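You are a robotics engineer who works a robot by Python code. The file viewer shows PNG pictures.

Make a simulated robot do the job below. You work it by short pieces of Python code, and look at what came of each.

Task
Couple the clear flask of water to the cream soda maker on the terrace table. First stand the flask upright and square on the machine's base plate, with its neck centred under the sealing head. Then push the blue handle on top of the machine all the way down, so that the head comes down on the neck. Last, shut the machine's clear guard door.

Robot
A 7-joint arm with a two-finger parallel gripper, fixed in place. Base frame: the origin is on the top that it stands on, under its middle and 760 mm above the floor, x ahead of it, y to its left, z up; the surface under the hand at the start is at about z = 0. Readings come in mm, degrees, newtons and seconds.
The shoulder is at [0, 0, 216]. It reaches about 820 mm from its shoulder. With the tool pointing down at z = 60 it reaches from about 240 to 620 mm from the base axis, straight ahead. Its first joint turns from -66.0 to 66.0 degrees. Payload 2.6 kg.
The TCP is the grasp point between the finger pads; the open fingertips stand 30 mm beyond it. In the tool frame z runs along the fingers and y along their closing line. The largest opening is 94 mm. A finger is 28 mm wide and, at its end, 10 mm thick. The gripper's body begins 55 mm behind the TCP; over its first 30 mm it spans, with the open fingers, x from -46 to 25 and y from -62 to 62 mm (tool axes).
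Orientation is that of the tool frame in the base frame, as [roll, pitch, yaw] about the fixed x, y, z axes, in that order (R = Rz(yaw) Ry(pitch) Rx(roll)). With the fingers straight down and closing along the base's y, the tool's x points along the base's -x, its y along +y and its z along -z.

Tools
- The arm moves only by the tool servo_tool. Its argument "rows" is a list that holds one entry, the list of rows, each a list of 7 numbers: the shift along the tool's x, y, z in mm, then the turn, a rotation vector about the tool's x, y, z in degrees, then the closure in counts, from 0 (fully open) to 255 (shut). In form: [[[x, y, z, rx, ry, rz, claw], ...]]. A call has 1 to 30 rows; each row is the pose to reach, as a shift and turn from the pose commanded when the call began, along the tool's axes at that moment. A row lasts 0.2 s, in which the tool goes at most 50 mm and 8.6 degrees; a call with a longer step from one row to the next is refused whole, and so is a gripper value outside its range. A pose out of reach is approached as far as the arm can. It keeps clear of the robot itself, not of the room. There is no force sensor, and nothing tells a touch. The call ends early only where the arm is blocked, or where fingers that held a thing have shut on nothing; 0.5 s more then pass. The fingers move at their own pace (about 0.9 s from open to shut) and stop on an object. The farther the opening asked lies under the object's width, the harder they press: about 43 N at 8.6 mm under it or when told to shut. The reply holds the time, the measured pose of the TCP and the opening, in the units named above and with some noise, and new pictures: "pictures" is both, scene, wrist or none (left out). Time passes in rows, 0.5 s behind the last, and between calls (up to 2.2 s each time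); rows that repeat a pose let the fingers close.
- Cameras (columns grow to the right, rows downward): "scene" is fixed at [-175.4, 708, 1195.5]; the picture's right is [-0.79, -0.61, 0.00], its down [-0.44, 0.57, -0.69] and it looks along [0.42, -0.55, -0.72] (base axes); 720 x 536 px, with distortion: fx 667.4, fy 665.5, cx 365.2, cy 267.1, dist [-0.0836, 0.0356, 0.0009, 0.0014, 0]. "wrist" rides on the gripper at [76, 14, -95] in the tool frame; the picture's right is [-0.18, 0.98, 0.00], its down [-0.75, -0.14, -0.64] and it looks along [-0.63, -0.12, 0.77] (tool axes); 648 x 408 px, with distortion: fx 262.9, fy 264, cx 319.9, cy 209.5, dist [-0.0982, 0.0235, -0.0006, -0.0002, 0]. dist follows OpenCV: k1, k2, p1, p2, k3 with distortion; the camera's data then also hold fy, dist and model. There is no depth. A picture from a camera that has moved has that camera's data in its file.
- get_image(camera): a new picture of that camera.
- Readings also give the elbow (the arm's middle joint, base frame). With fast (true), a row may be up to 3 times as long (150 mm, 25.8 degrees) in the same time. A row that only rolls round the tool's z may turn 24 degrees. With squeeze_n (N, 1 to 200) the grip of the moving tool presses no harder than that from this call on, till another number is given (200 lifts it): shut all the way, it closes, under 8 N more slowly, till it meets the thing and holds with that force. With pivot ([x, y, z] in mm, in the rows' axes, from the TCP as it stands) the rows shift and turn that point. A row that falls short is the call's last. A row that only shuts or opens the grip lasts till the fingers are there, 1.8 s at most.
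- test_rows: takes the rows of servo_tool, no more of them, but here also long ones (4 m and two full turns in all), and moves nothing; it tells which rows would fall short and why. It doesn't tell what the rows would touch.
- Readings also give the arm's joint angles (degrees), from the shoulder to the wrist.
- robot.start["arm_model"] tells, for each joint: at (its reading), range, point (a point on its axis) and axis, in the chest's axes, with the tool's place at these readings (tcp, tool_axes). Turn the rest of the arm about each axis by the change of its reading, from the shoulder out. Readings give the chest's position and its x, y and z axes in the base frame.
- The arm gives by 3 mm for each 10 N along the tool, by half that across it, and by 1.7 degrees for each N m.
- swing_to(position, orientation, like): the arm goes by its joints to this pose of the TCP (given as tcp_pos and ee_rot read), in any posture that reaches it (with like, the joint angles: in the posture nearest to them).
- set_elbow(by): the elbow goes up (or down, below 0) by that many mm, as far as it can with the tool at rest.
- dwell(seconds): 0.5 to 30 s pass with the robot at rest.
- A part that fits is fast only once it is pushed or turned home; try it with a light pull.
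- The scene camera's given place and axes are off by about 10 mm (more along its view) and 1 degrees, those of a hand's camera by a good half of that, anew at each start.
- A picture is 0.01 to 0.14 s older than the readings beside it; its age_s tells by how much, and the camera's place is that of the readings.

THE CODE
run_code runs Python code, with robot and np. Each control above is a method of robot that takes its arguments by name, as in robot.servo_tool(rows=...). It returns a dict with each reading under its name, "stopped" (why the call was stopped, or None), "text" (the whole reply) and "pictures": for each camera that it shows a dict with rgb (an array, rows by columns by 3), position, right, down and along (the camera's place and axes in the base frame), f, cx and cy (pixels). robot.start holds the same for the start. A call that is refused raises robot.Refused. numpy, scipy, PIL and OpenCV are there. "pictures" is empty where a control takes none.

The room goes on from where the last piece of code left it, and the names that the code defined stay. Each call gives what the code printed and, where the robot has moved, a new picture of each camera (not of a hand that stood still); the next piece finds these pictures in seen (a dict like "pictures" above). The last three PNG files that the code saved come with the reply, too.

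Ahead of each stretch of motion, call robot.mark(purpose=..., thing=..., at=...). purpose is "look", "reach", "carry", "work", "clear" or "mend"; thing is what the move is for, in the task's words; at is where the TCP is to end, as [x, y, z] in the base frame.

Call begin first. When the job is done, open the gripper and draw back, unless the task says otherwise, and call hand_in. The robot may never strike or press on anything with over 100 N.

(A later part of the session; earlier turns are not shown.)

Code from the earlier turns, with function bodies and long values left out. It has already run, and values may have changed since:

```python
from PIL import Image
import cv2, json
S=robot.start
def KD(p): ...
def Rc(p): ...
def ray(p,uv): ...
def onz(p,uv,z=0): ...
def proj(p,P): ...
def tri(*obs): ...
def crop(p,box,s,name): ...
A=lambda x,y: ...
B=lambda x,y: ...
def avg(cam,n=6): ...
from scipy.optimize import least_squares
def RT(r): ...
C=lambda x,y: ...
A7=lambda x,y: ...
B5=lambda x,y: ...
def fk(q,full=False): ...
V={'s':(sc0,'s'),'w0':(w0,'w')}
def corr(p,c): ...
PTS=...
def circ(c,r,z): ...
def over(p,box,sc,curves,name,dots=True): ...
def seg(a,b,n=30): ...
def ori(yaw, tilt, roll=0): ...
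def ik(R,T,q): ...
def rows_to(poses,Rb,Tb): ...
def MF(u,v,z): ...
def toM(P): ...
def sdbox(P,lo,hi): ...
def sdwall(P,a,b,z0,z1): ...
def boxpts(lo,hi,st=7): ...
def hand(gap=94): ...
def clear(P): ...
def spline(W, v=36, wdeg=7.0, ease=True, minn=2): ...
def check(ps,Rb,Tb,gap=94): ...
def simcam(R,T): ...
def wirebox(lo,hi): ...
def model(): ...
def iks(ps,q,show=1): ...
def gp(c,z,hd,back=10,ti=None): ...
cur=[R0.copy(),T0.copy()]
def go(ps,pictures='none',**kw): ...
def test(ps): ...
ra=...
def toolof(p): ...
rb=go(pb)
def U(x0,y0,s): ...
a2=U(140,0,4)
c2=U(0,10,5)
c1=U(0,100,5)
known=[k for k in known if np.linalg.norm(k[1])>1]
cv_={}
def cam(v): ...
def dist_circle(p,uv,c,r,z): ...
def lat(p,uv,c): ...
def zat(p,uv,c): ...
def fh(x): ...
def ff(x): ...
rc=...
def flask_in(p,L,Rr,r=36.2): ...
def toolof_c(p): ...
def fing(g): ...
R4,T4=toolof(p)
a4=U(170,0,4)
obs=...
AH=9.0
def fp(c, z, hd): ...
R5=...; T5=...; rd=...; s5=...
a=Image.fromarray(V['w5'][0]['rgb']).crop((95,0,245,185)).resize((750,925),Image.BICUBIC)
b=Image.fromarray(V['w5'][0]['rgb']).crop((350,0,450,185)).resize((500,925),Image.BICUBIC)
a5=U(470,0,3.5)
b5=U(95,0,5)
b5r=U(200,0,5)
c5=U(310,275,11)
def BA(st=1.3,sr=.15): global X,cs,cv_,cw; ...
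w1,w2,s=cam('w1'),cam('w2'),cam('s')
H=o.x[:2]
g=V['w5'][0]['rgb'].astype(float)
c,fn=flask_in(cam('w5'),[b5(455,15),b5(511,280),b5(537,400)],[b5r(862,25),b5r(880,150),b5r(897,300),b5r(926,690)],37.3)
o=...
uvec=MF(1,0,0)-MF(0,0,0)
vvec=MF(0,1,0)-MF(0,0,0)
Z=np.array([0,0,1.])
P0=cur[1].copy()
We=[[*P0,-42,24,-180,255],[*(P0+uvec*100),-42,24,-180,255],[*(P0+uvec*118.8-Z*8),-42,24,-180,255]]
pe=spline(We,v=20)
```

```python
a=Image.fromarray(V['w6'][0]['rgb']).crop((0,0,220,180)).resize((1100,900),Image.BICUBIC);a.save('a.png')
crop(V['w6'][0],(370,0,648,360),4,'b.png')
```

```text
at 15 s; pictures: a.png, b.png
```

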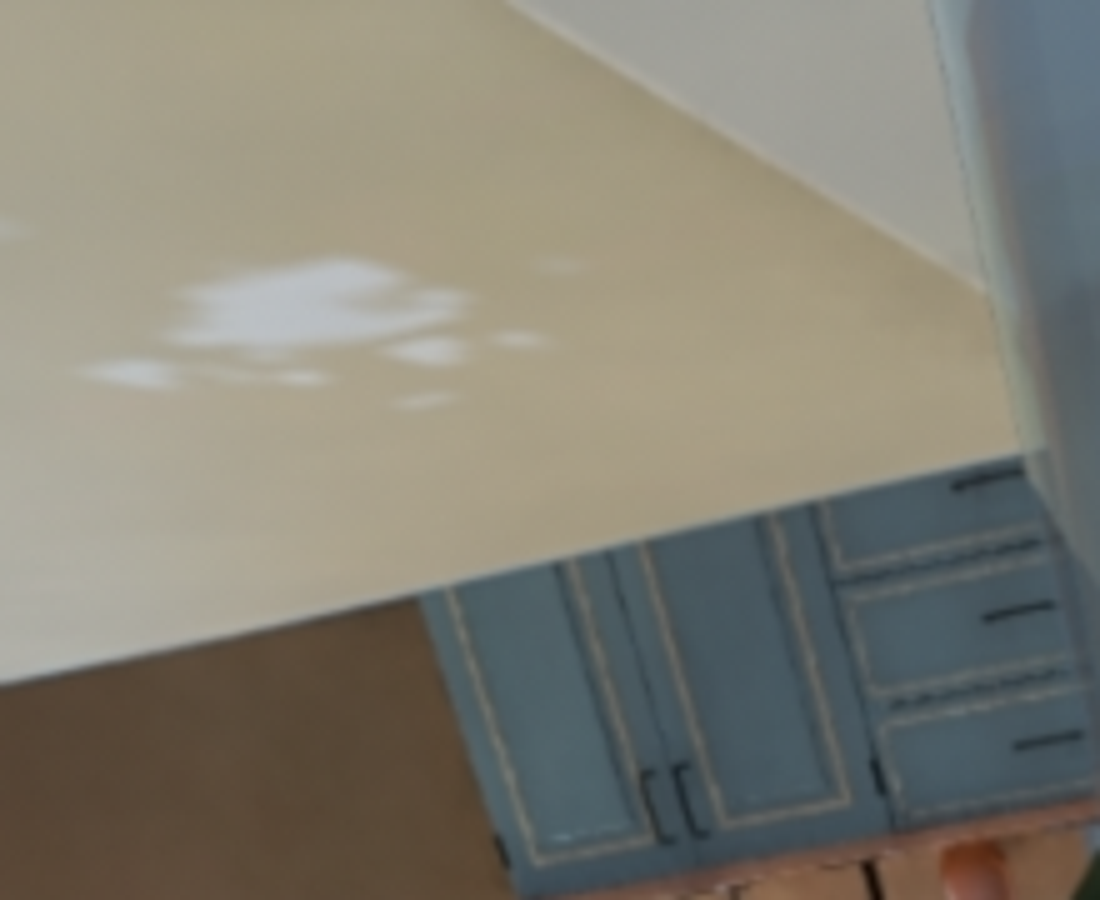

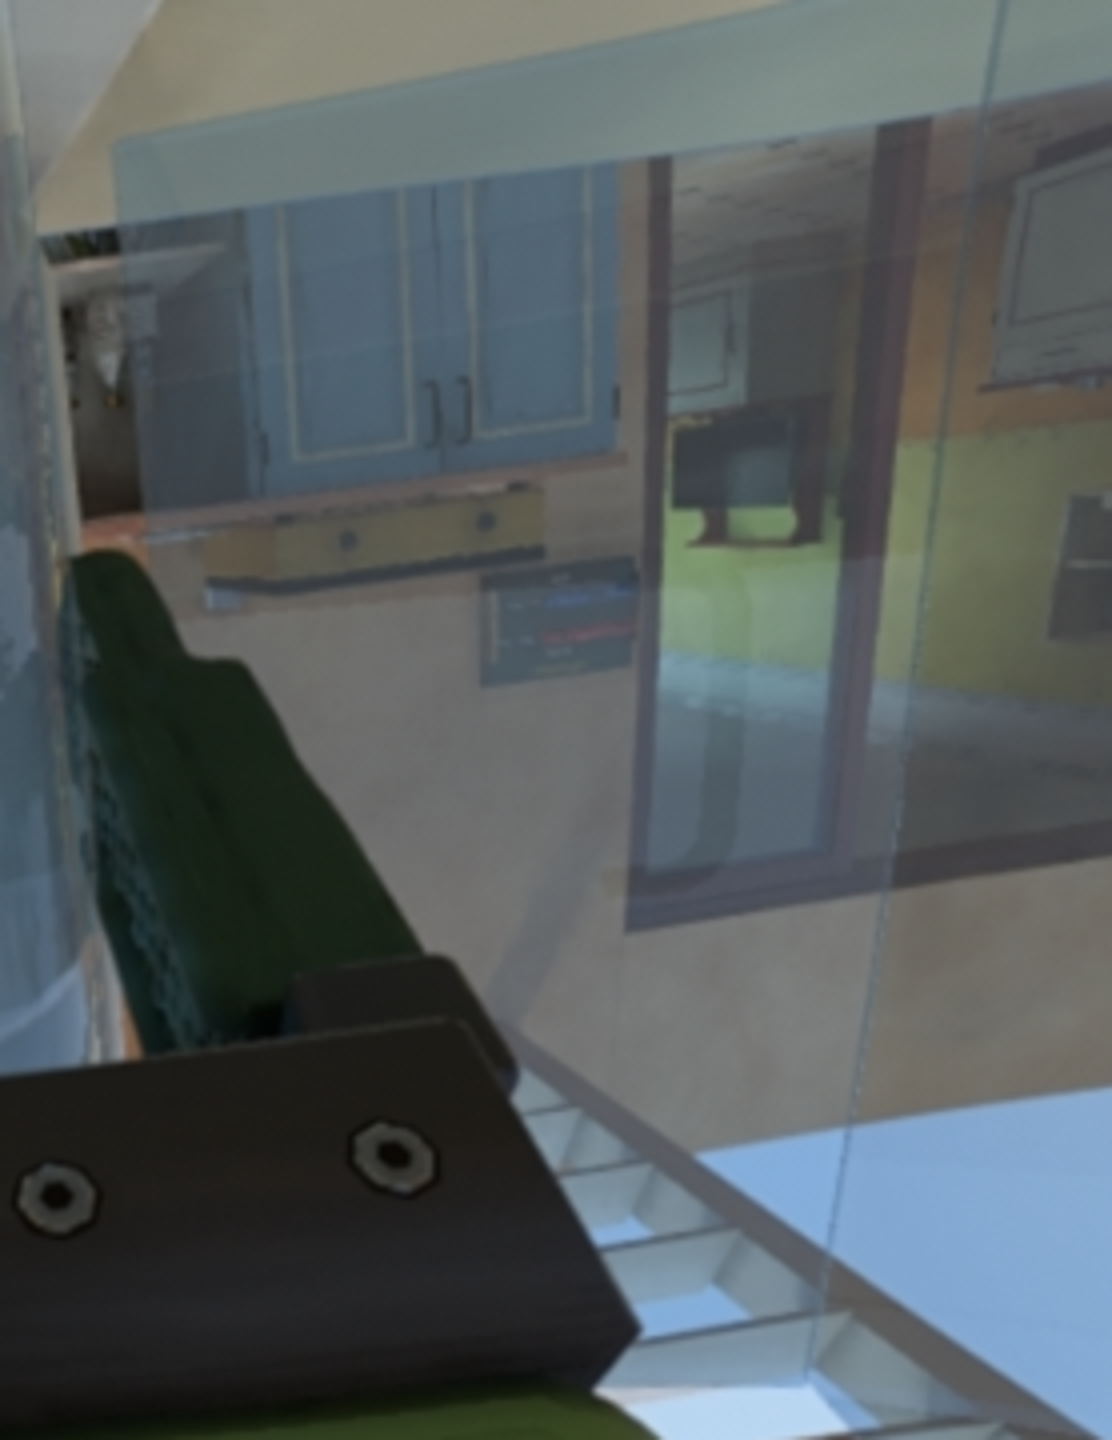

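```python
a6=U(0,0,5);b6=U(370,0,4);c6=U(300,265,11)
ob6=dict(stain=a6(312,307),st2=a6(133,374),st3=a6(428,351),k8=a6(846,801),k3=a6(1019,610),k2=a6(987,477),k9=b6(294,459),dhb=b6(113,142))
def f6(x):
    p=corr(corr(V['w6'][0],cw),x)
    return np.r_[np.concatenate([(proj(p,X[k])[0]-uv)/(.45 if k!='dhb' else .8) for k,uv in ob6.items()]),lat(p,b6(1000,10),X['dcb'][:2])/1.5,lat(p,b6(815,1330),X['dcb'][:2])/1.5,x[:3]/3,x[3:]/.2]
o=least_squares(f6,np.zeros(6)); print(np.round(o.x,2).tolist(),o.fun); cv_['w6']=o.x; p=cam('w6')
print('cam shift w5->w6',toM(p['position'])-toM(cam('w5')['position']))
c,fn=flask_in(p,[b5(455,15),b5(511,280),b5(537,400)],[b5r(862,25),b5r(880,150),b5r(897,300),b5r(926,690)],37.3); print('flask from wrist',c,fn,toM(np.r_[c,0]))
pp=[a4(*u) for u in [(720,1080),(820,1030),(868,965),(330,1060),(400,1105)]]
zw6=least_squares(lambda x:[dist_circle(p,u,c,34.2,x[0]) for u in pp],[122]).x[0]; print('water z',zw6,'lift',zw6-106.5)
for z in (11,12,13,14): print(z,toM(np.array([onz(p,u,z) for u in [a6(510,5),a6(980,293),b6(160,3),b6(40,185)]]))[:,:2].ravel())
for lift in (14,16,18):
    o=least_squares(lambda x:[dist_circle(s,c6(*u),x,34.2,106.5+lift) for u in [(410,470),(300,500),(500,490),(226,610),(592,600)]],H-[3,-3]); print('scene water',lift,o.fun,toM(np.r_[o.x,0]))
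```

```text
[-0.12, -0.88, 0.1, -0.1, -0.05, 0.01] [-0.3 -0.6  0.5  0.4 -0.1  0.4  0.2 -0.4 -0.1 -0.1  0.6 -0.2 -1.1  0.  -0.4 -0.2  0.7  0.8 -0.  -0.3  0.  -0.5 -0.3  0.1]
cam shift w5->w6 [[114.5  -1.1  -8.5]]
flask from wrist [385.8  37.8] [-0.1  0.   0.   0.1  0.3  0.3 -0.7] [[-3.2  0.2  0. ]]
water z 124.76707526482198 lift 18.267075264821983
11 [-22.7 -63.6  52.9 -64.   27.   65.4  99.5  64.2]
12 [-24.4 -62.4  50.1 -62.8  24.6  64.5  95.9  63.3]
13 [-26.1 -61.2  47.2 -61.7  22.2  63.7  92.3  62.5]
14 [-27.7 -60.   44.4 -60.5  19.7  62.8  88.7  61.6]
scene water 14 [0.1 0.  0.1 0.  0. ] [[-4.1 -1.1  0. ]]
scene water 16 [0.1 0.  0.1 0.  0. ] [[-5.8 -0.9  0. ]]
scene water 18 [0.1 0.  0.1 0.  0. ] [[-7.5 -0.8  0. ]]
at 15 s; pictures: none, as the robot has not moved
```

```python
P0=cur[1].copy(); Rg=cur[0]
rf=go([(Rg,P0+uvec*4+vvec*.5-Z*.5,255),(Rg,P0+uvec*5+vvec*.6-Z*2.5,255),(Rg,P0+uvec*5+vvec*.6-Z*5,255),(Rg,P0+uvec*5+vvec*.6-Z*7,255)])
V['w7']=(avg('wrist',4),'w'); cv_['w7']=cv_['w6']; print(toM(cam('w7')['position'])-toM(cam('w6')['position'])); s7=avg('scene',6)
def track(pa,pb,uv,h=9,sr=14):
    A_=cv2.cvtColor(pa['rgb'],cv2.COLOR_RGB2GRAY).astype(np.float32);B_=cv2.cvtColor(pb['rgb'],cv2.COLOR_RGB2GRAY).astype(np.float32)
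    t=cv2.resize(cv2.getRectSubPix(A_,(2*h+1,2*h+1),tuple(map(float,uv))),None,fx=6,fy=6,interpolation=cv2.INTER_CUBIC)
    w_=cv2.resize(cv2.getRectSubPix(B_,(2*(h+sr)+1,)*2,tuple(map(float,uv))),None,fx=6,fy=6,interpolation=cv2.INTER_CUBIC)
    _,m,_,l=cv2.minMaxLoc(cv2.matchTemplate(w_,t,cv2.TM_CCOEFF_NORMED)); return np.array(uv)+np.array(l)/6-sr,m
ob7={k:track(V['w6'][0],V['w7'][0],proj(cam('w6'),X[k])[0]) for k in ob6}; print({k:(v[0]-ob6[k],round(v[1],2)) for k,v in ob7.items()})
e7=track(V['w6'][0],V['w7'][0],b6(995,45),6)[0]
def f7(x):
    p=corr(cam('w7'),x)
    return np.r_[np.concatenate([(proj(p,X[k])[0]-uv[0])/.3 for k,uv in ob7.items()]),(lat(p,e7,X['dcb'][:2])-lat(cam('w6'),b6(995,45),X['dcb'][:2]))/.4,x[:3]/3,x[3:]/.2]
o=least_squares(f7,np.zeros(6)); p7=corr(cam('w7'),o.x); print(o.x,o.fun,'shift',toM(p7['position'])-toM(cam('w6')['position']))
c,fn=flask_in(p7,[b5(455,15),b5(511,280),b5(537,400)],[b5r(862,25),b5r(880,150),b5r(897,300),b5r(926,690)],37.3); print('flask from wrist',toM(np.r_[c,0]))
over(dict(cam('s'),rgb=s7['rgb']),(300,265,375,365),11,[circ(H,r_,z+12) for r_,z in [(23,201.2),(34.2,106.5)]],'b.png')
```

```text
time: 16.8
tcp_pos: [384.5, 39.3, 101.6]
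ee_rot: [-179.5, 66.5, 138.4]
finger_gap: 76.5
joint angles: [-24.3, 30.4, 9.6, 133.0, -121.2, 80.0, 137.8]
elbow: [161.3, 79.3, 470.6]
joints allow a turn about the tool's z of: [70.0, -320.0]
chest position: [1.4, -0.2, 215.9]
chest axes: [[1.0, 0.0, 0.0001], [0.0, 1.0, 0.0], [-0.0001, 0.0, 1.0]]
err [-0.5  1.2  4.3] [-0.5 -0.2 -0.1]
[[ 6.9  0.8 -4.4]]
{'stain': (array([-11.2,   0.9]), 0.99), 'st2': (array([-10.8,   1.3]), 1.0), 'st3': (array([-8.4,  1.2]), 0.99), 'k8': (array([-0.1, -2.5]), 0.98), 'k3': (array([-0.4, -2.4]), 0.97), 'k2': (array([-0.4, -1.3]), 0.98), 'k9': (array([ 0.3, -2.5]), 0.95), 'dhb': (array([ 2. , -0.8]), 0.96)}
[ 0.5  0.9 -0.3 -0.1 -0.  -0.1] [ 1.7 -0.4 -1.4  0.4 -0.2  0.3 -0.3  1.9  0.   1.1  0.6 -3.4  0.3  0.5 -0.2 -0.2 -0.1  0.2  0.3 -0.1 -0.3 -0.2 -0.5] shift [[ 6.4  1.1 -3.5]]
flask from wrist [[3.5 1.1 0. ]]
at 17 s; pictures: scene, wrist, b.png
```

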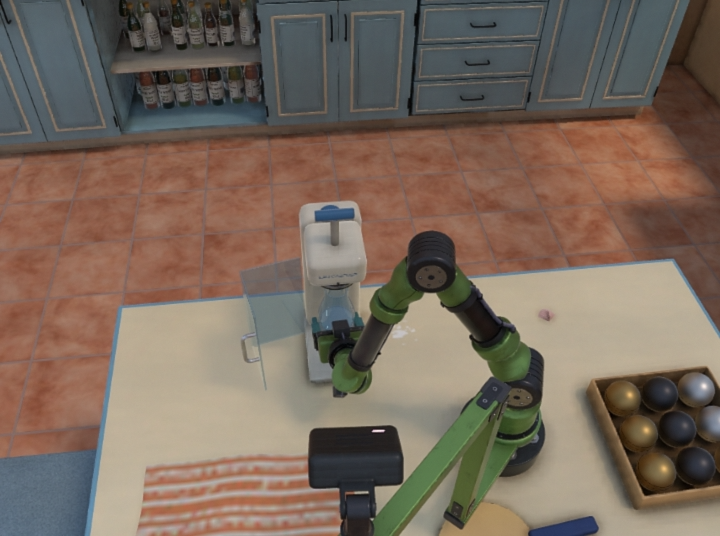

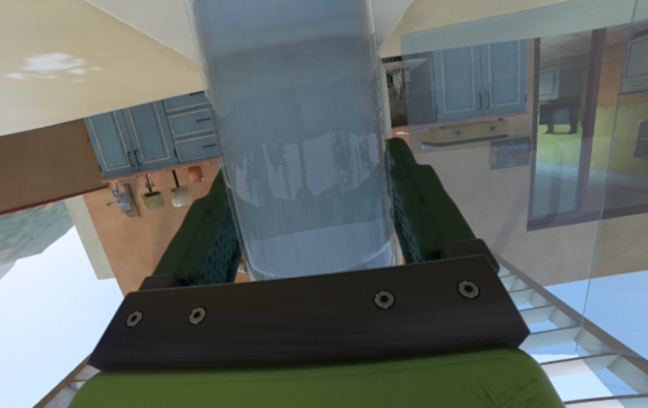

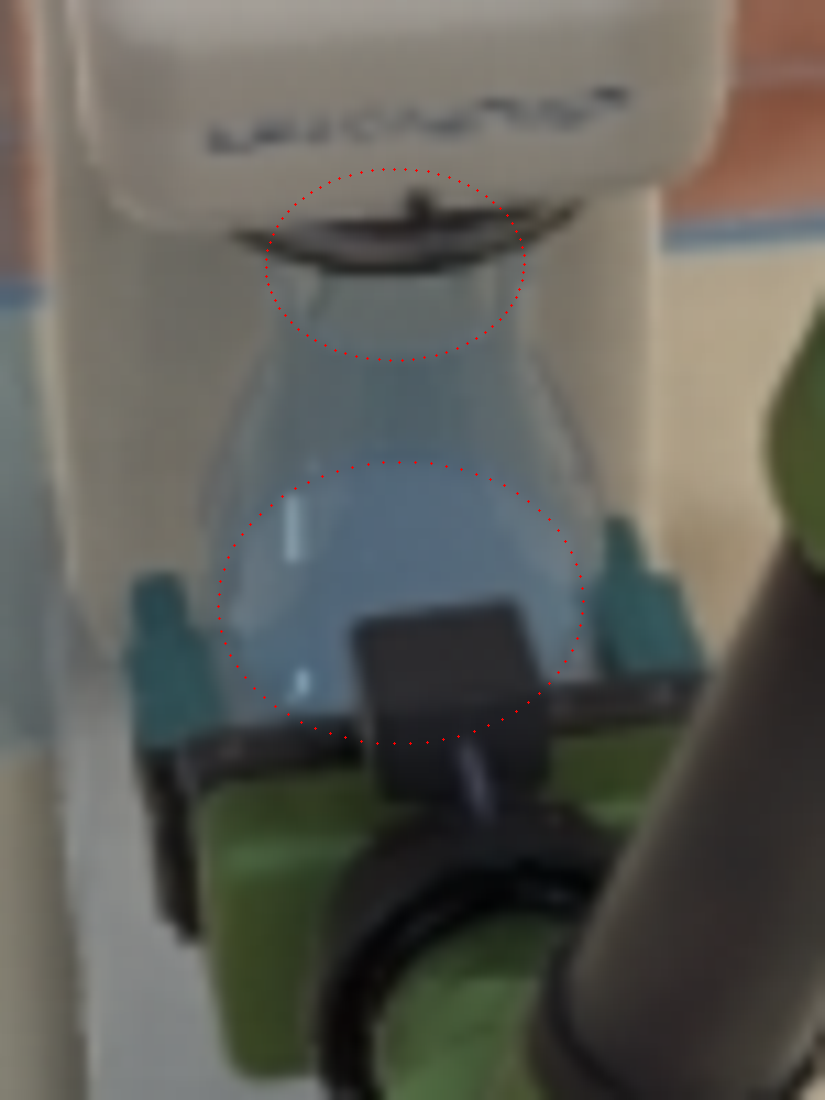

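```python
F=H+uvec[:2]*2
P0=cur[1].copy(); tz=cur[0][:,2]
Wg=[[*P0,-42,24,-180,0],[*(P0-tz*40),-42,24,-180,0],[*(P0-tz*80+Z*8),-41,25,-180,0],[275,108,235,-30,36,-180,0],[262,66,330,-18,50,-180,0]]
pg=spline(Wg,v=32); check(pg,*cur)
Wh=[Wg[-1],[285,58,430,-25,68,-180,130],[350,44,478,-38,85,-180,255],[H[0],H[1],465,-45,90,-180,255]]
ph=spline(Wh,v=32); check(ph,*pg[-1][:2]); check(ph,*pg[-1][:2],0)
if test(pg+ph+[(ori(-45,90,-180),np.r_[H,395],255)]):
    robot.mark(purpose='clear',thing='clear flask of water',at=[262,66,330])
    rg=go([(cur[0],cur[1],0)]+pg,squeeze_n=200); V['w8']=(avg('wrist',5),'w'); s8=avg('scene',6)
    crop(V['w8'][0],(220,20,440,280),5,'a.png')
    over(dict(cam('s'),rgb=s8['rgb']),(295,195,380,390),6,[circ(H,r_,z+12) for r_,z in [(23,201.2),(34.2,106.5),(35,0)]],'b.png')
```

```text
n 11 {'head': (32, 8), 'col': (55, 0), 'bar': (103, 10), 'plate': (65, 0), 'flask': (11, 0), 'door': (41, 0), 'table': (45, 0)}
max step 33.1 5.7
n 10 {'head': (41, 1), 'col': (113, 9), 'bar': (15, 9), 'plate': (302, 0), 'flask': (152, 0), 'door': (181, 0), 'table': (311, 0)}
max step 30.7 6.3
n 10 {'head': (19, 1), 'col': (113, 9), 'bar': (12, 9), 'plate': (301, 0), 'flask': (148, 0), 'door': (191, 9), 'table': (311, 0)}
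max step 30.7 6.3
every row is in reach
time: 20.0
tcp_pos: [262.6, 65.3, 331.2]
ee_rot: [179.7, 39.7, 162.1]
finger_gap: 94.1
joint angles: [-36.7, -31.2, -0.1, 128.4, -56.1, 73.2, 45.3]
elbow: [-111.6, -81.1, 495.7]
joints allow a turn about the tool's z of: [190.0, -220.0]
chest position: [1.4, -0.2, 215.9]
chest axes: [[1.0, 0.0, 0.0], [0.0, 1.0, 0.0], [0.0, 0.0, 1.0]]
err [ 0.6 -0.7  1.2] [0.3 0.2 0.3]
at 20 s; pictures: scene, wrist, a.png, b.png
```

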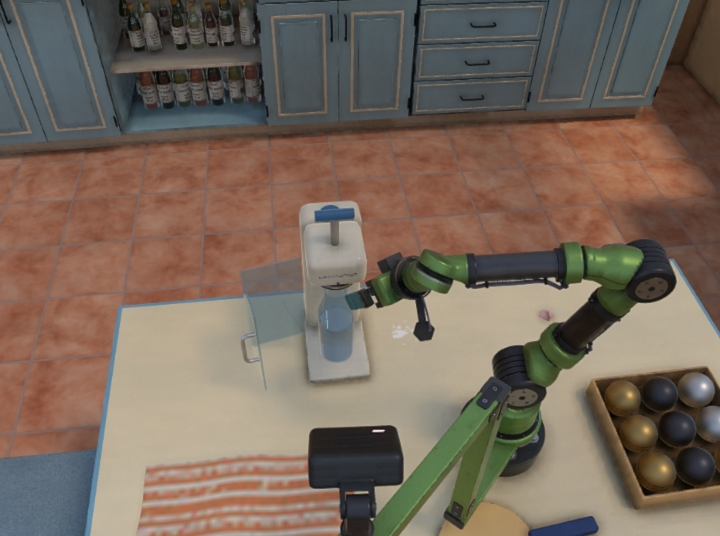

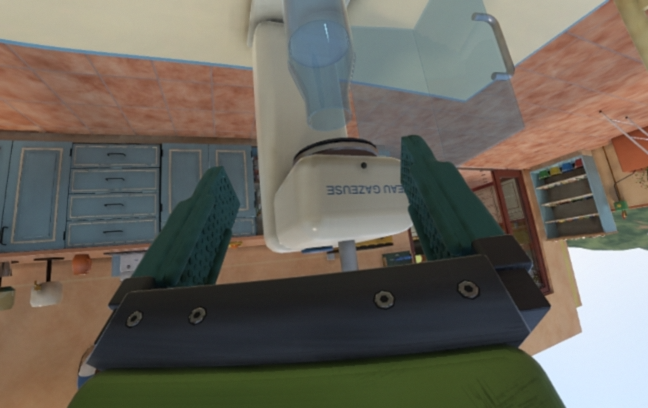

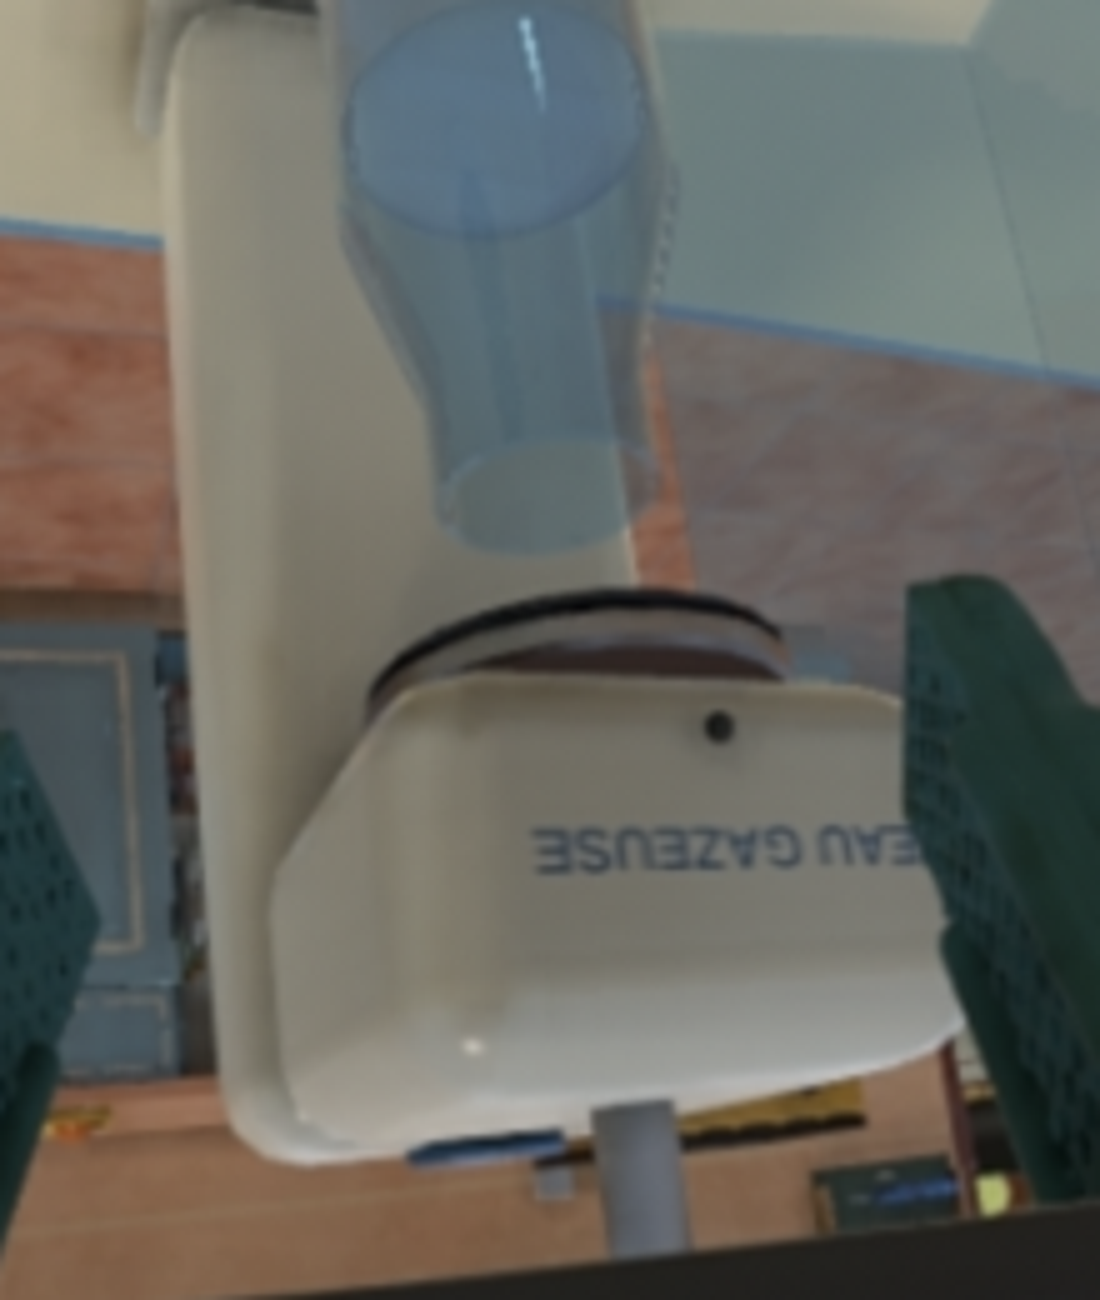

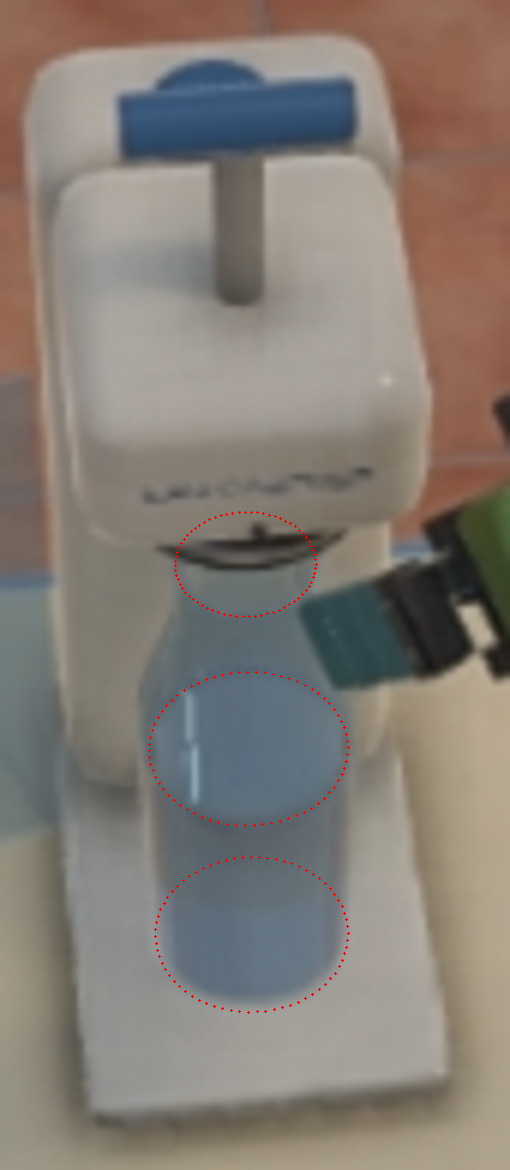

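```python
a8=U(220,20,5); w8=cam('w8')
def mid(p,a,b): x,y=lat(p,a,H),lat(p,b,H); return round(-(x+y)/2,1),round(abs(x-y)/2,1)
print('lateral, radius: mouth',mid(w8,a8(438,505),a8(658,480)),'water',mid(w8,a8(347,140),a8(643,100)),'disc',mid(w8,a8(367,700),a8(785,640)),'stem',mid(w8,a8(600,1180),a8(683,1175)))
o=least_squares(lambda x:[dist_circle(w8,a8(*u),x[:2],x[2],213.2) for u in [(438,505),(658,480),(530,554),(560,439),(470,458),(625,527)]],[*H,23]); print('mouth',o.x,o.fun,toM(np.r_[o.x[:2],0]))
o=least_squares(lambda x:[dist_circle(w8,a8(*u),x[:2],x[2],118.5) for u in [(347,140),(643,100),(475,238),(520,2),(580,200),(400,40)]],[*H,34]); print('water',o.x,o.fun,toM(np.r_[o.x[:2],0]))
o=least_squares(lambda x:[dist_circle(w8,a8(*u),x[:2],41.7,254.8) for u in [(367,700),(785,640),(620,587),(500,605),(420,642),(730,603)]],[*H]); print('disc',o.x,o.fun,toM(np.r_[o.x[:2],0]))
print('dot',proj(w8,X['dot']),a8(718,727))
o=least_squares(lambda x:[dist_circle(cam('s'),U(238,365,12)(410,1108),(355,280),x[0],0)],[33]); print('base radius seen at start',o.x)
rb_=o.x[0]; print('base front now',toM(onz(cam('s'),U(295,195,6)(254,1000),12)),-rb_)
print('bar top/bottom z',zat(s,A7(312,556),H),zat(s,A7(312,631),H),'ends',toM(onz(s,A7(175,603),408)),toM(onz(s,A7(450,585),408)))
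```

```text
lateral, radius: mouth (np.float64(1.0), np.float64(22.6)) water (np.float64(0.7), np.float64(33.2)) disc (np.float64(1.4), np.float64(41.2)) stem (np.float64(1.5), np.float64(7.6))
mouth [391.   35.1  23. ] [0.3 0.1 0.  0.6 0.8 0.1] [[2.5 2.  0. ]]
water [391.5  34.7  33.6] [0.  0.2 0.7 0.2 0.8 0.3] [[3.  2.1 0. ]]
disc [391.1  35.7] [0.1 0.1 0.4 0.6 0.4 0.7] [[2.1 2.5 0. ]]
dot [[361.  163.4]] (363.1, 164.9)
base radius seen at start [36.7]
base front now [[-29.6   2.5  12. ]] -36.73612726935798
bar top/bottom z 420.25737720048517 395.1376338562999 ends [[  0.2  34.7 408. ]] [[ -0.9 -34.3 408. ]]
at 20 s; pictures: none, as the robot has not moved
```

```python
Wh=[[*cur[1],-18,50,-180,0],[278,60,425,-25,66,-180,110],[345,44,476,-38,85,-180,255],[H[0],H[1],460,-45,90,-180,255]]
ph=spline(Wh,v=32); check(ph,*cur); check(ph,*cur,0)
Rd=ori(-45,90,-180)
if test(ph+[(Rd,np.r_[H,390],255)]):
    robot.mark(purpose='reach',thing='blue handle',at=[float(H[0]),float(H[1]),460])
    rh=go(ph); V['w9']=(avg('wrist',4),'w'); s9=avg('scene',4)
    over(cam('w9'),(0,0,648,408),2,[seg(MF(0,-34.5,408),MF(0,34.5,408))],'a.png')
    crop(s9,(290,150,390,310),6,'b.png')
```

```text
n 10 {'head': (41, 0), 'col': (109, 9), 'bar': (11, 9), 'plate': (303, 0), 'flask': (152, 0), 'door': (179, 9), 'table': (311, 0)}
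max step 31.5 6.6
n 10 {'head': (21, 1), 'col': (109, 9), 'bar': (7, 9), 'plate': (301, 0), 'flask': (149, 0), 'door': (186, 9), 'table': (311, 0)}
max step 31.5 6.6
every row is in reach
time: 22.4
tcp_pos: [387.9, 35.8, 460.8]
ee_rot: [-180.0, -0.1, 134.9]
finger_gap: 0.0
joint angles: [-16.3, 18.9, -19.1, 46.0, -61.1, 157.0, -21.6]
elbow: [125.7, 27.0, 503.2]
joints allow a turn about the tool's z of: [210.0, -160.0]
chest position: [1.4, -0.2, 215.9]
chest axes: [[1.0, 0.0, 0.0], [0.0, 1.0, 0.0], [0.0, 0.0, 1.0]]
err [-0.   0.4  0.8] [ 0.1  0.1 -0.1]
at 22 s; pictures: scene, wrist, a.png, b.png
```

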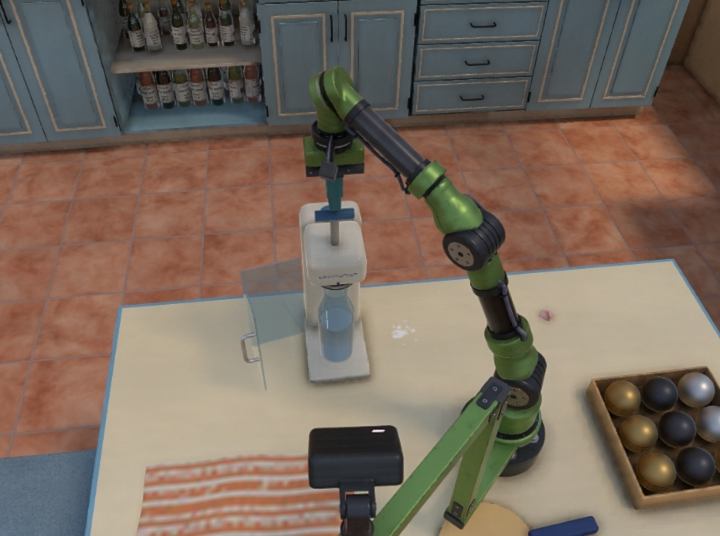

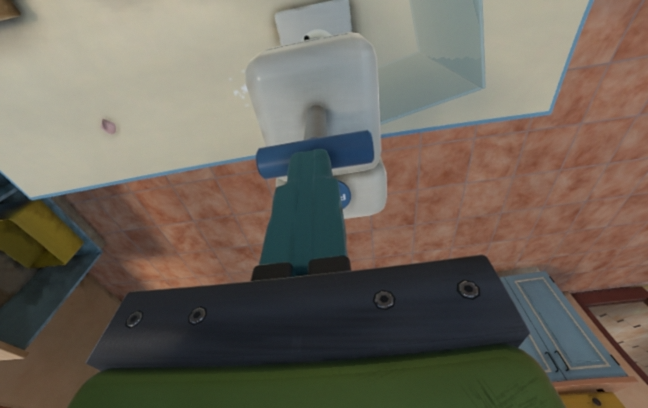

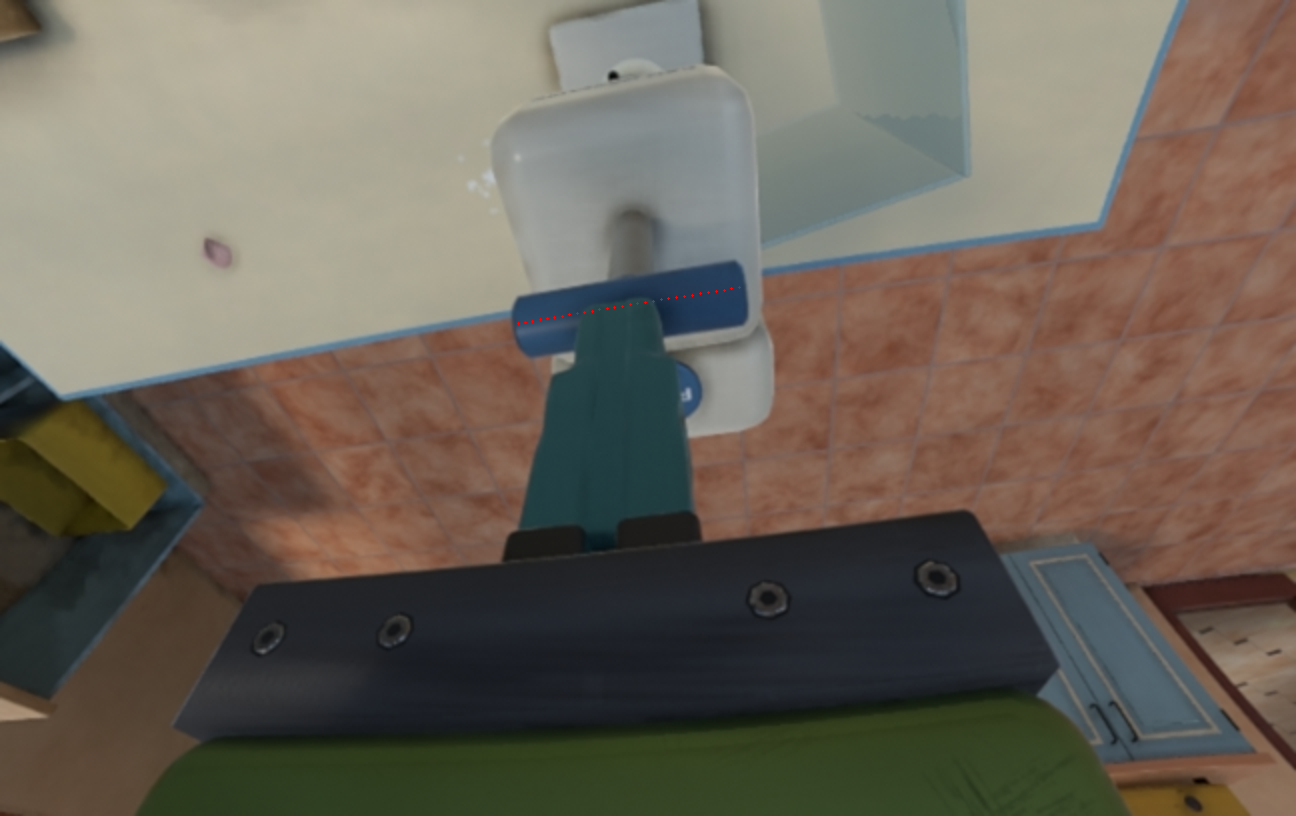

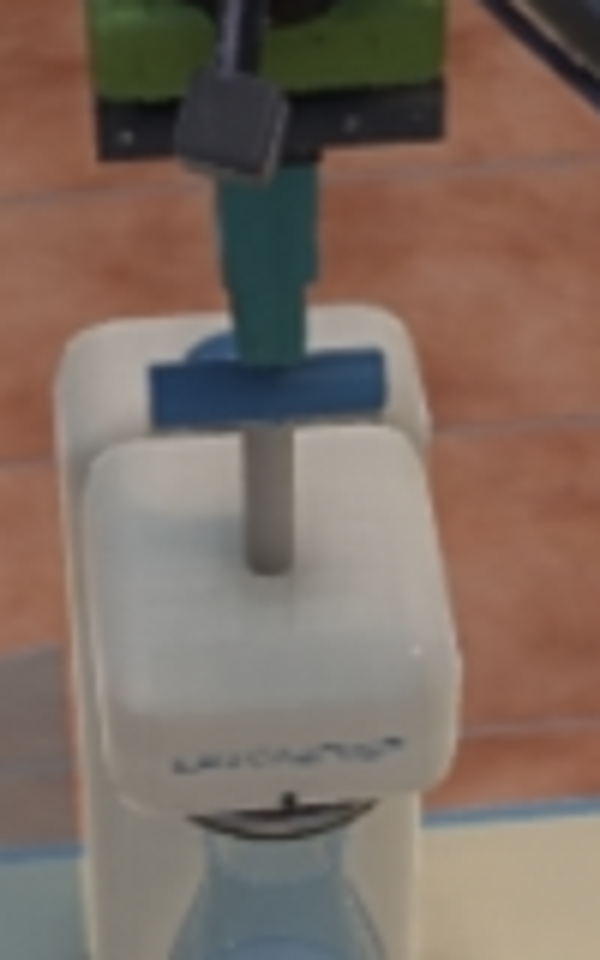

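```python
robot.mark(purpose='work',thing='blue handle',at=[float(H[0]),float(H[1]),402])
r1_=go([(Rd,np.r_[H,z],255) for z in (454,447,440,433,426)])
lag=r1_['tcp_pos'][2]-426; sa=avg('scene',3); print('lag',lag)
if lag<9 and not r1_['stopped']:
    r2_=go([(Rd,np.r_[H,z],255) for z in (420,414,409,405,402)])
sb=avg('scene',5); V['w10']=(avg('wrist',4),'w')
Image.fromarray(np.hstack([np.array(Image.fromarray(x['rgb']).crop((295,170,380,390)).resize((425,1100),Image.BICUBIC)) for x in (s9,sa,sb)])).save('a.png')
```

```text
time: 23.8
tcp_pos: [388.1, 35.1, 426.8]
ee_rot: [179.9, 0.3, 134.9]
finger_gap: 0.0
joint angles: [-18.7, 14.2, -18.8, 59.3, -46.7, 136.3, -4.5]
elbow: [98.3, 23.7, 511.1]
joints allow a turn about the tool's z of: [220.0, -170.0]
chest position: [1.4, -0.2, 215.9]
chest axes: [[1.0, 0.0, 0.0], [0.0, 1.0, 0.0], [0.0, 0.0, 1.0]]
err [ 0.2 -0.3  0.8] [-0.1 -0.3 -0.1]
lag 0.8000000000000114
time: 25.2
tcp_pos: [386.8, 34.9, 410.4]
ee_rot: [179.4, 0.4, 135.1]
finger_gap: 0.0
joint angles: [-19.3, 12.3, -18.5, 65.4, -41.8, 128.2, 1.3]
elbow: [88.5, 19.0, 515.1]
joints allow a turn about the tool's z of: [230.0, -180.0]
chest position: [1.4, -0.2, 215.9]
chest axes: [[1.0, 0.0, 0.0002], [0.0, 1.0, 0.0], [-0.0002, 0.0, 1.0]]
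err [-1.1 -0.5  8.4] [ 0.1 -0.7  0.1]
at 25 s; pictures: scene, wrist, a.png
```

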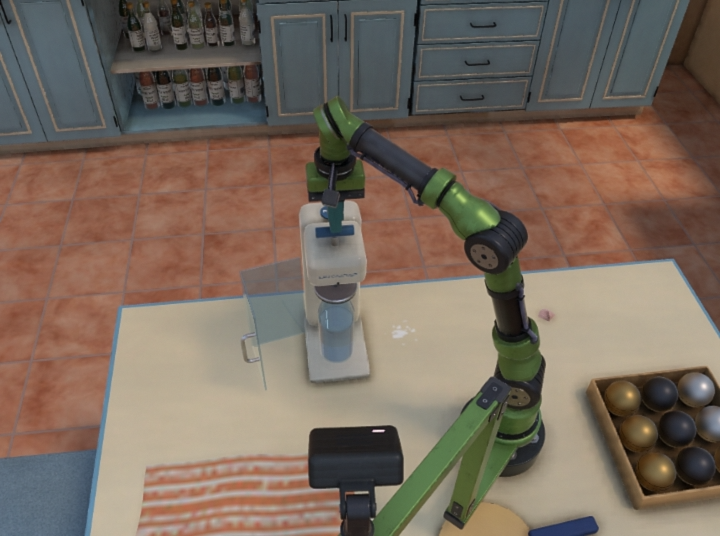

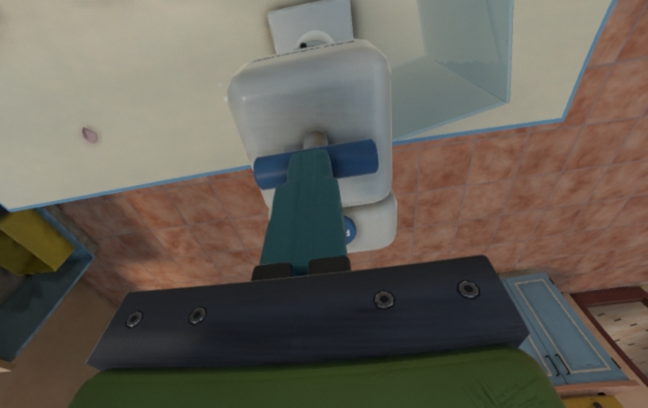

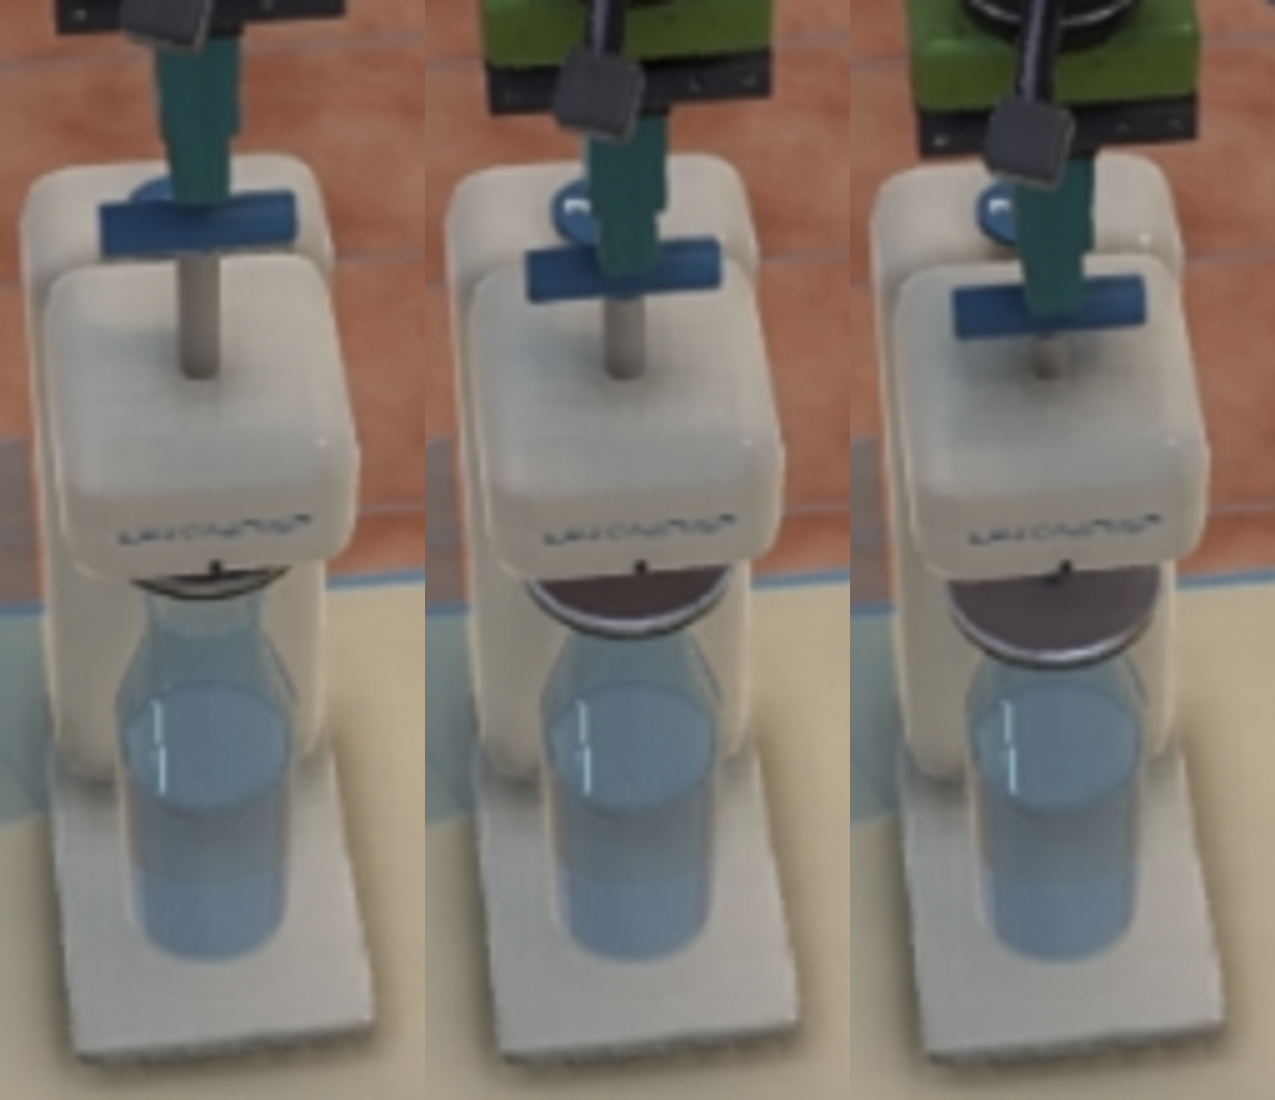

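```python
s=cam('s')
def rowprof(p,c0,c1,r0,r1): return p['rgb'][r0:r1,c0:c1].astype(float).mean(1)
for nm,p in (('up',s9),('mid',sa),('down',sb)):
    g=rowprof(p,335,339,286,308).mean(1); i=int(np.argmax(np.diff(g[::-1])*-1)); 
    print(nm,np.round(g).astype(int))
    b=rowprof(p,346,351,203,243); bl=np.clip(b[:,2]-b[:,0],0,None); rc_=203+(bl*np.arange(40)).sum()/bl.sum(); print(' bar row',rc_,'z',zat(s,(348,rc_),MF(0,-22,0)[:2]))
for z in (255,235,220,216,213,210): print(z,proj(s,circ(H,41.7,z))[:,1].max())
print(toolof(V['w9'][0])[1],toolof(V['w10'][0])[1])
```

```text
up [ 60  94  92  48 104 114 112 112 112 112 112 106 103 103 103 103 104 104 104 106 100 105]
 bar row 213.1300847457627 z 408.27991005192666
mid [ 56  56  56  56  57  58  56  72 135 127  88  65  95 103 103 103 103 103 104 105  99 104]
 bar row 222.3155756207675 z 386.457111262989
down [ 51  59  63  64  64  66  68  70  70  70  71  71  70  76 126 149  87  62  92 104  99 105]
 bar row 229.84376516254247 z 368.1379382587826
255 290.08888881301567
235 297.119792409786
220 302.28769866243994
216 303.65088331989654
213 304.66919636092155
210 305.68403470730345
[388.9  35.3 461.2] [387.7  36.3 409.7]
at 25 s; pictures: none, as the robot has not moved
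```

```python
r3_=go([(Rd,np.r_[H,z],255) for z in (400,398)])
sc_=avg('scene',5)
def hstate(p):
    g=rowprof(p,335,339,296,308).mean(1); b=rowprof(p,346,351,203,243); bl=np.clip(b[:,2]-b[:,0],0,None); rc_=203+(bl*np.arange(40)).sum()/bl.sum()
    print(np.round(g).astype(int),'bar z',zat(cam('s'),(348,rc_),MF(0,-22,0)[:2]))
hstate(sb);hstate(sc_)
crop(V['w9'][0],(260,0,520,140),5,'a.png')
crop(V['w8'][0],(330,0,560,190),5,'b.png')
```

```text
time: 25.7
tcp_pos: [386.8, 34.9, 410.3]
ee_rot: [179.3, 0.4, 135.1]
finger_gap: 0.0
joint angles: [-19.3, 12.2, -18.5, 65.5, -41.6, 128.0, 1.3]
elbow: [88.5, 19.0, 515.1]
joints allow a turn about the tool's z of: [230.0, -180.0]
chest position: [1.4, -0.2, 215.9]
chest axes: [[1.0, 0.0, 0.0003], [0.0, 1.0, 0.0], [-0.0003, 0.0, 1.0]]
err [-1.1 -0.5 12.3] [ 0.2 -0.8  0.1]
[ 71  71  70  76 126 149  87  62  92 104  99 105] bar z 368.1379382587826
[ 70  71  69  76 126 149  86  62  92 105 100 105] bar z 368.1072543402206
at 26 s; pictures: scene, wrist, a.png, b.png
```

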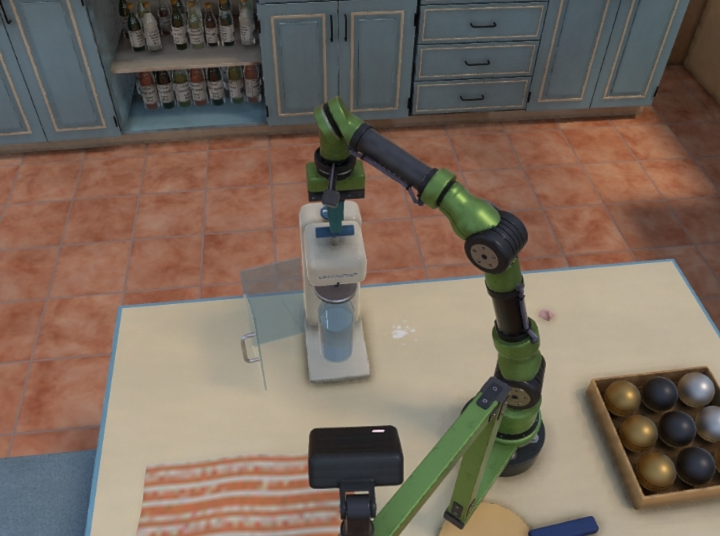

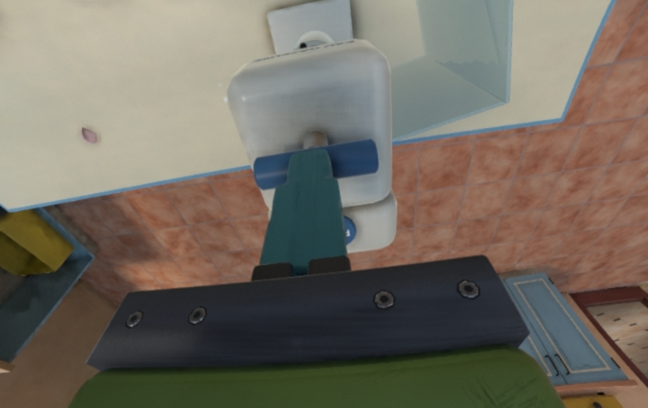

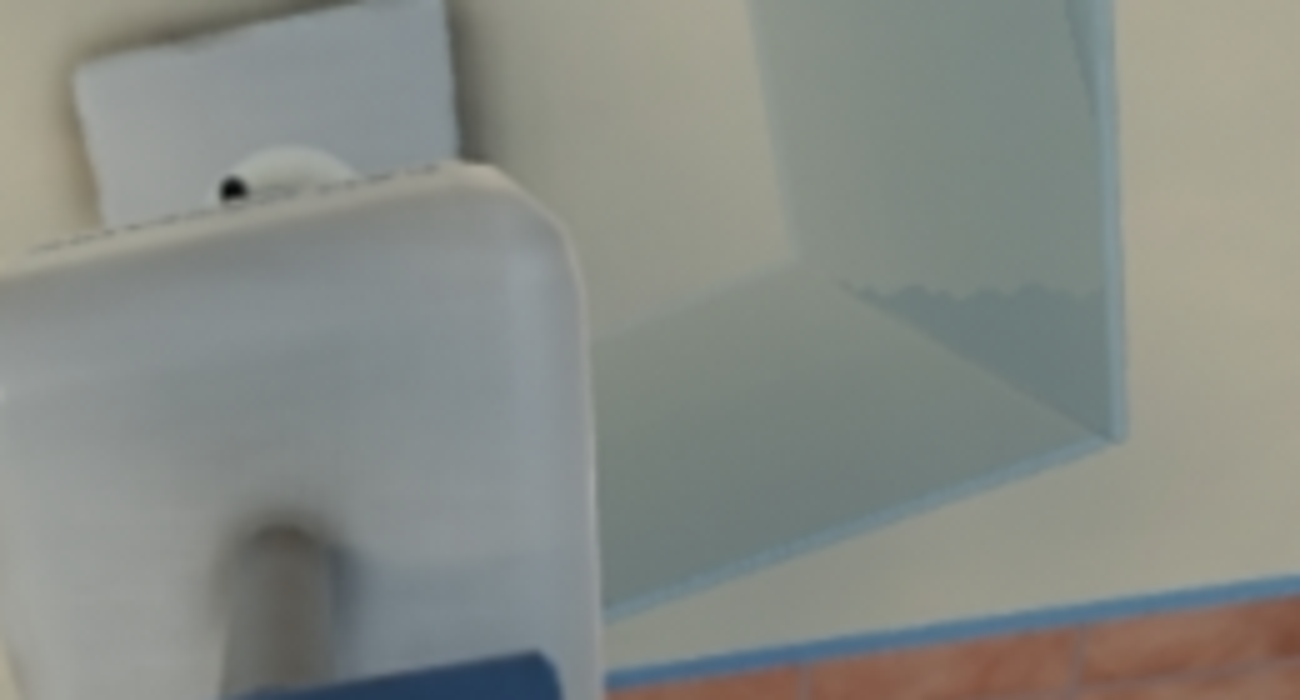

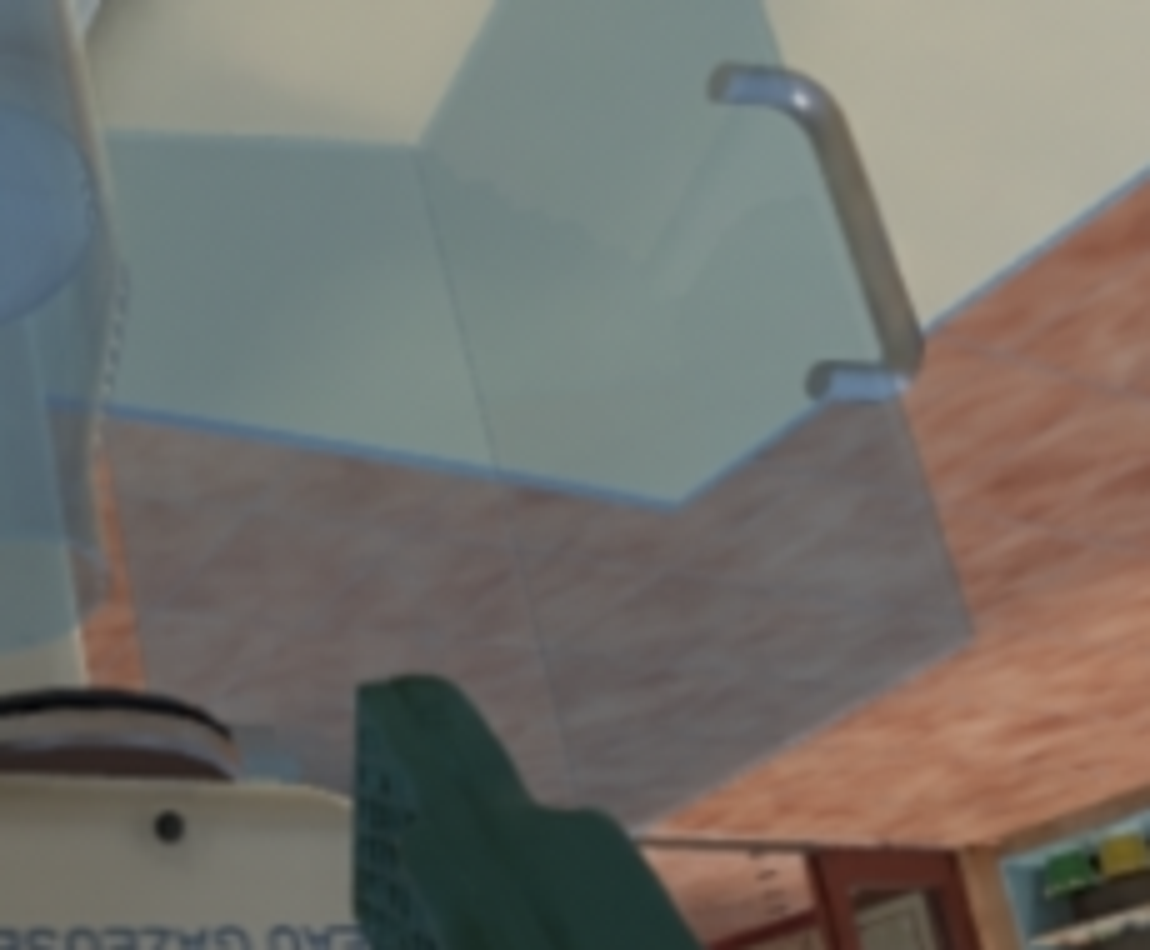

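```python
a9=U(260,0,5); w9=cam('w9'); b8=U(330,0,5)
tp=toM(np.array([onz(w9,a9(*u),257) for u in [(610,617),(1105,441),(1127,441),(1114,5)]])); print(tp)
print('side az',np.degrees(np.arctan2(*(tp[1]-tp[0])[1::-1])),'front az',np.degrees(np.arctan2(*(tp[3]-tp[2])[1::-1])))
print('plate',toM(np.array([onz(w9,a9(*u),12) for u in [(76,70),(360,3)]])))
print({k:toM(X[k])[0] for k in ('dhb','dcb','dtop','dbot','hb','ht','htop')})
print('corner top',toM(tri((w9,a9(1127,441)),(cam('s'),B5(76,157)),(cam('w6'),b6(809,1378)))[0]))
HG=np.array([52.7,66.5]); A0=79.5
def drot(p,a):
    a=np.radians(a); return HG+np.array([[np.cos(a),-np.sin(a)],[np.sin(a),np.cos(a)]])@(np.array(p[:2])-HG)
print('closed:',{k:drot(toM(X[k])[0],A0) for k in ('dcb','dtop','dbot','hb','htop')},drot(tp[2],A0),drot(tp[3],A0))
```

```text
[[ 53.   67.5 257. ]
 [ 29.2 178.3 257. ]
 [ 29.8 183.3 257. ]
 [-51.9 166.6 257. ]]
side az 102.15477747810108 front az -168.42616756943343
plate [[-71.1 -62.1  12. ]
 [-72.4  36.3  12. ]]
{'dhb': array([52.7, 65. , 19.2]), 'dcb': array([ 26.3, 178.7,  20.2]), 'dtop': array([-89.7, 157.4, 257. ]), 'dbot': array([-88.9, 157.4,  19.9]), 'hb': array([-74.3, 161.8, 108.8]), 'ht': array([-73.6, 162.2, 187.8]), 'htop': array([-78.2, 184.6, 183.6])}
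corner top [[ 29.6 182.1 256.3]]
closed: {'dcb': array([-62.4,  61. ]), 'dtop': array([-62.7, -56.9]), 'dbot': array([-62.5, -56.1]), 'hb': array([-64.1, -41. ]), 'htop': array([-87.3, -40.7])} [-66.3  65.3] [-64.8 -18.1]
at 26 s; pictures: none, as the robot has not moved
```

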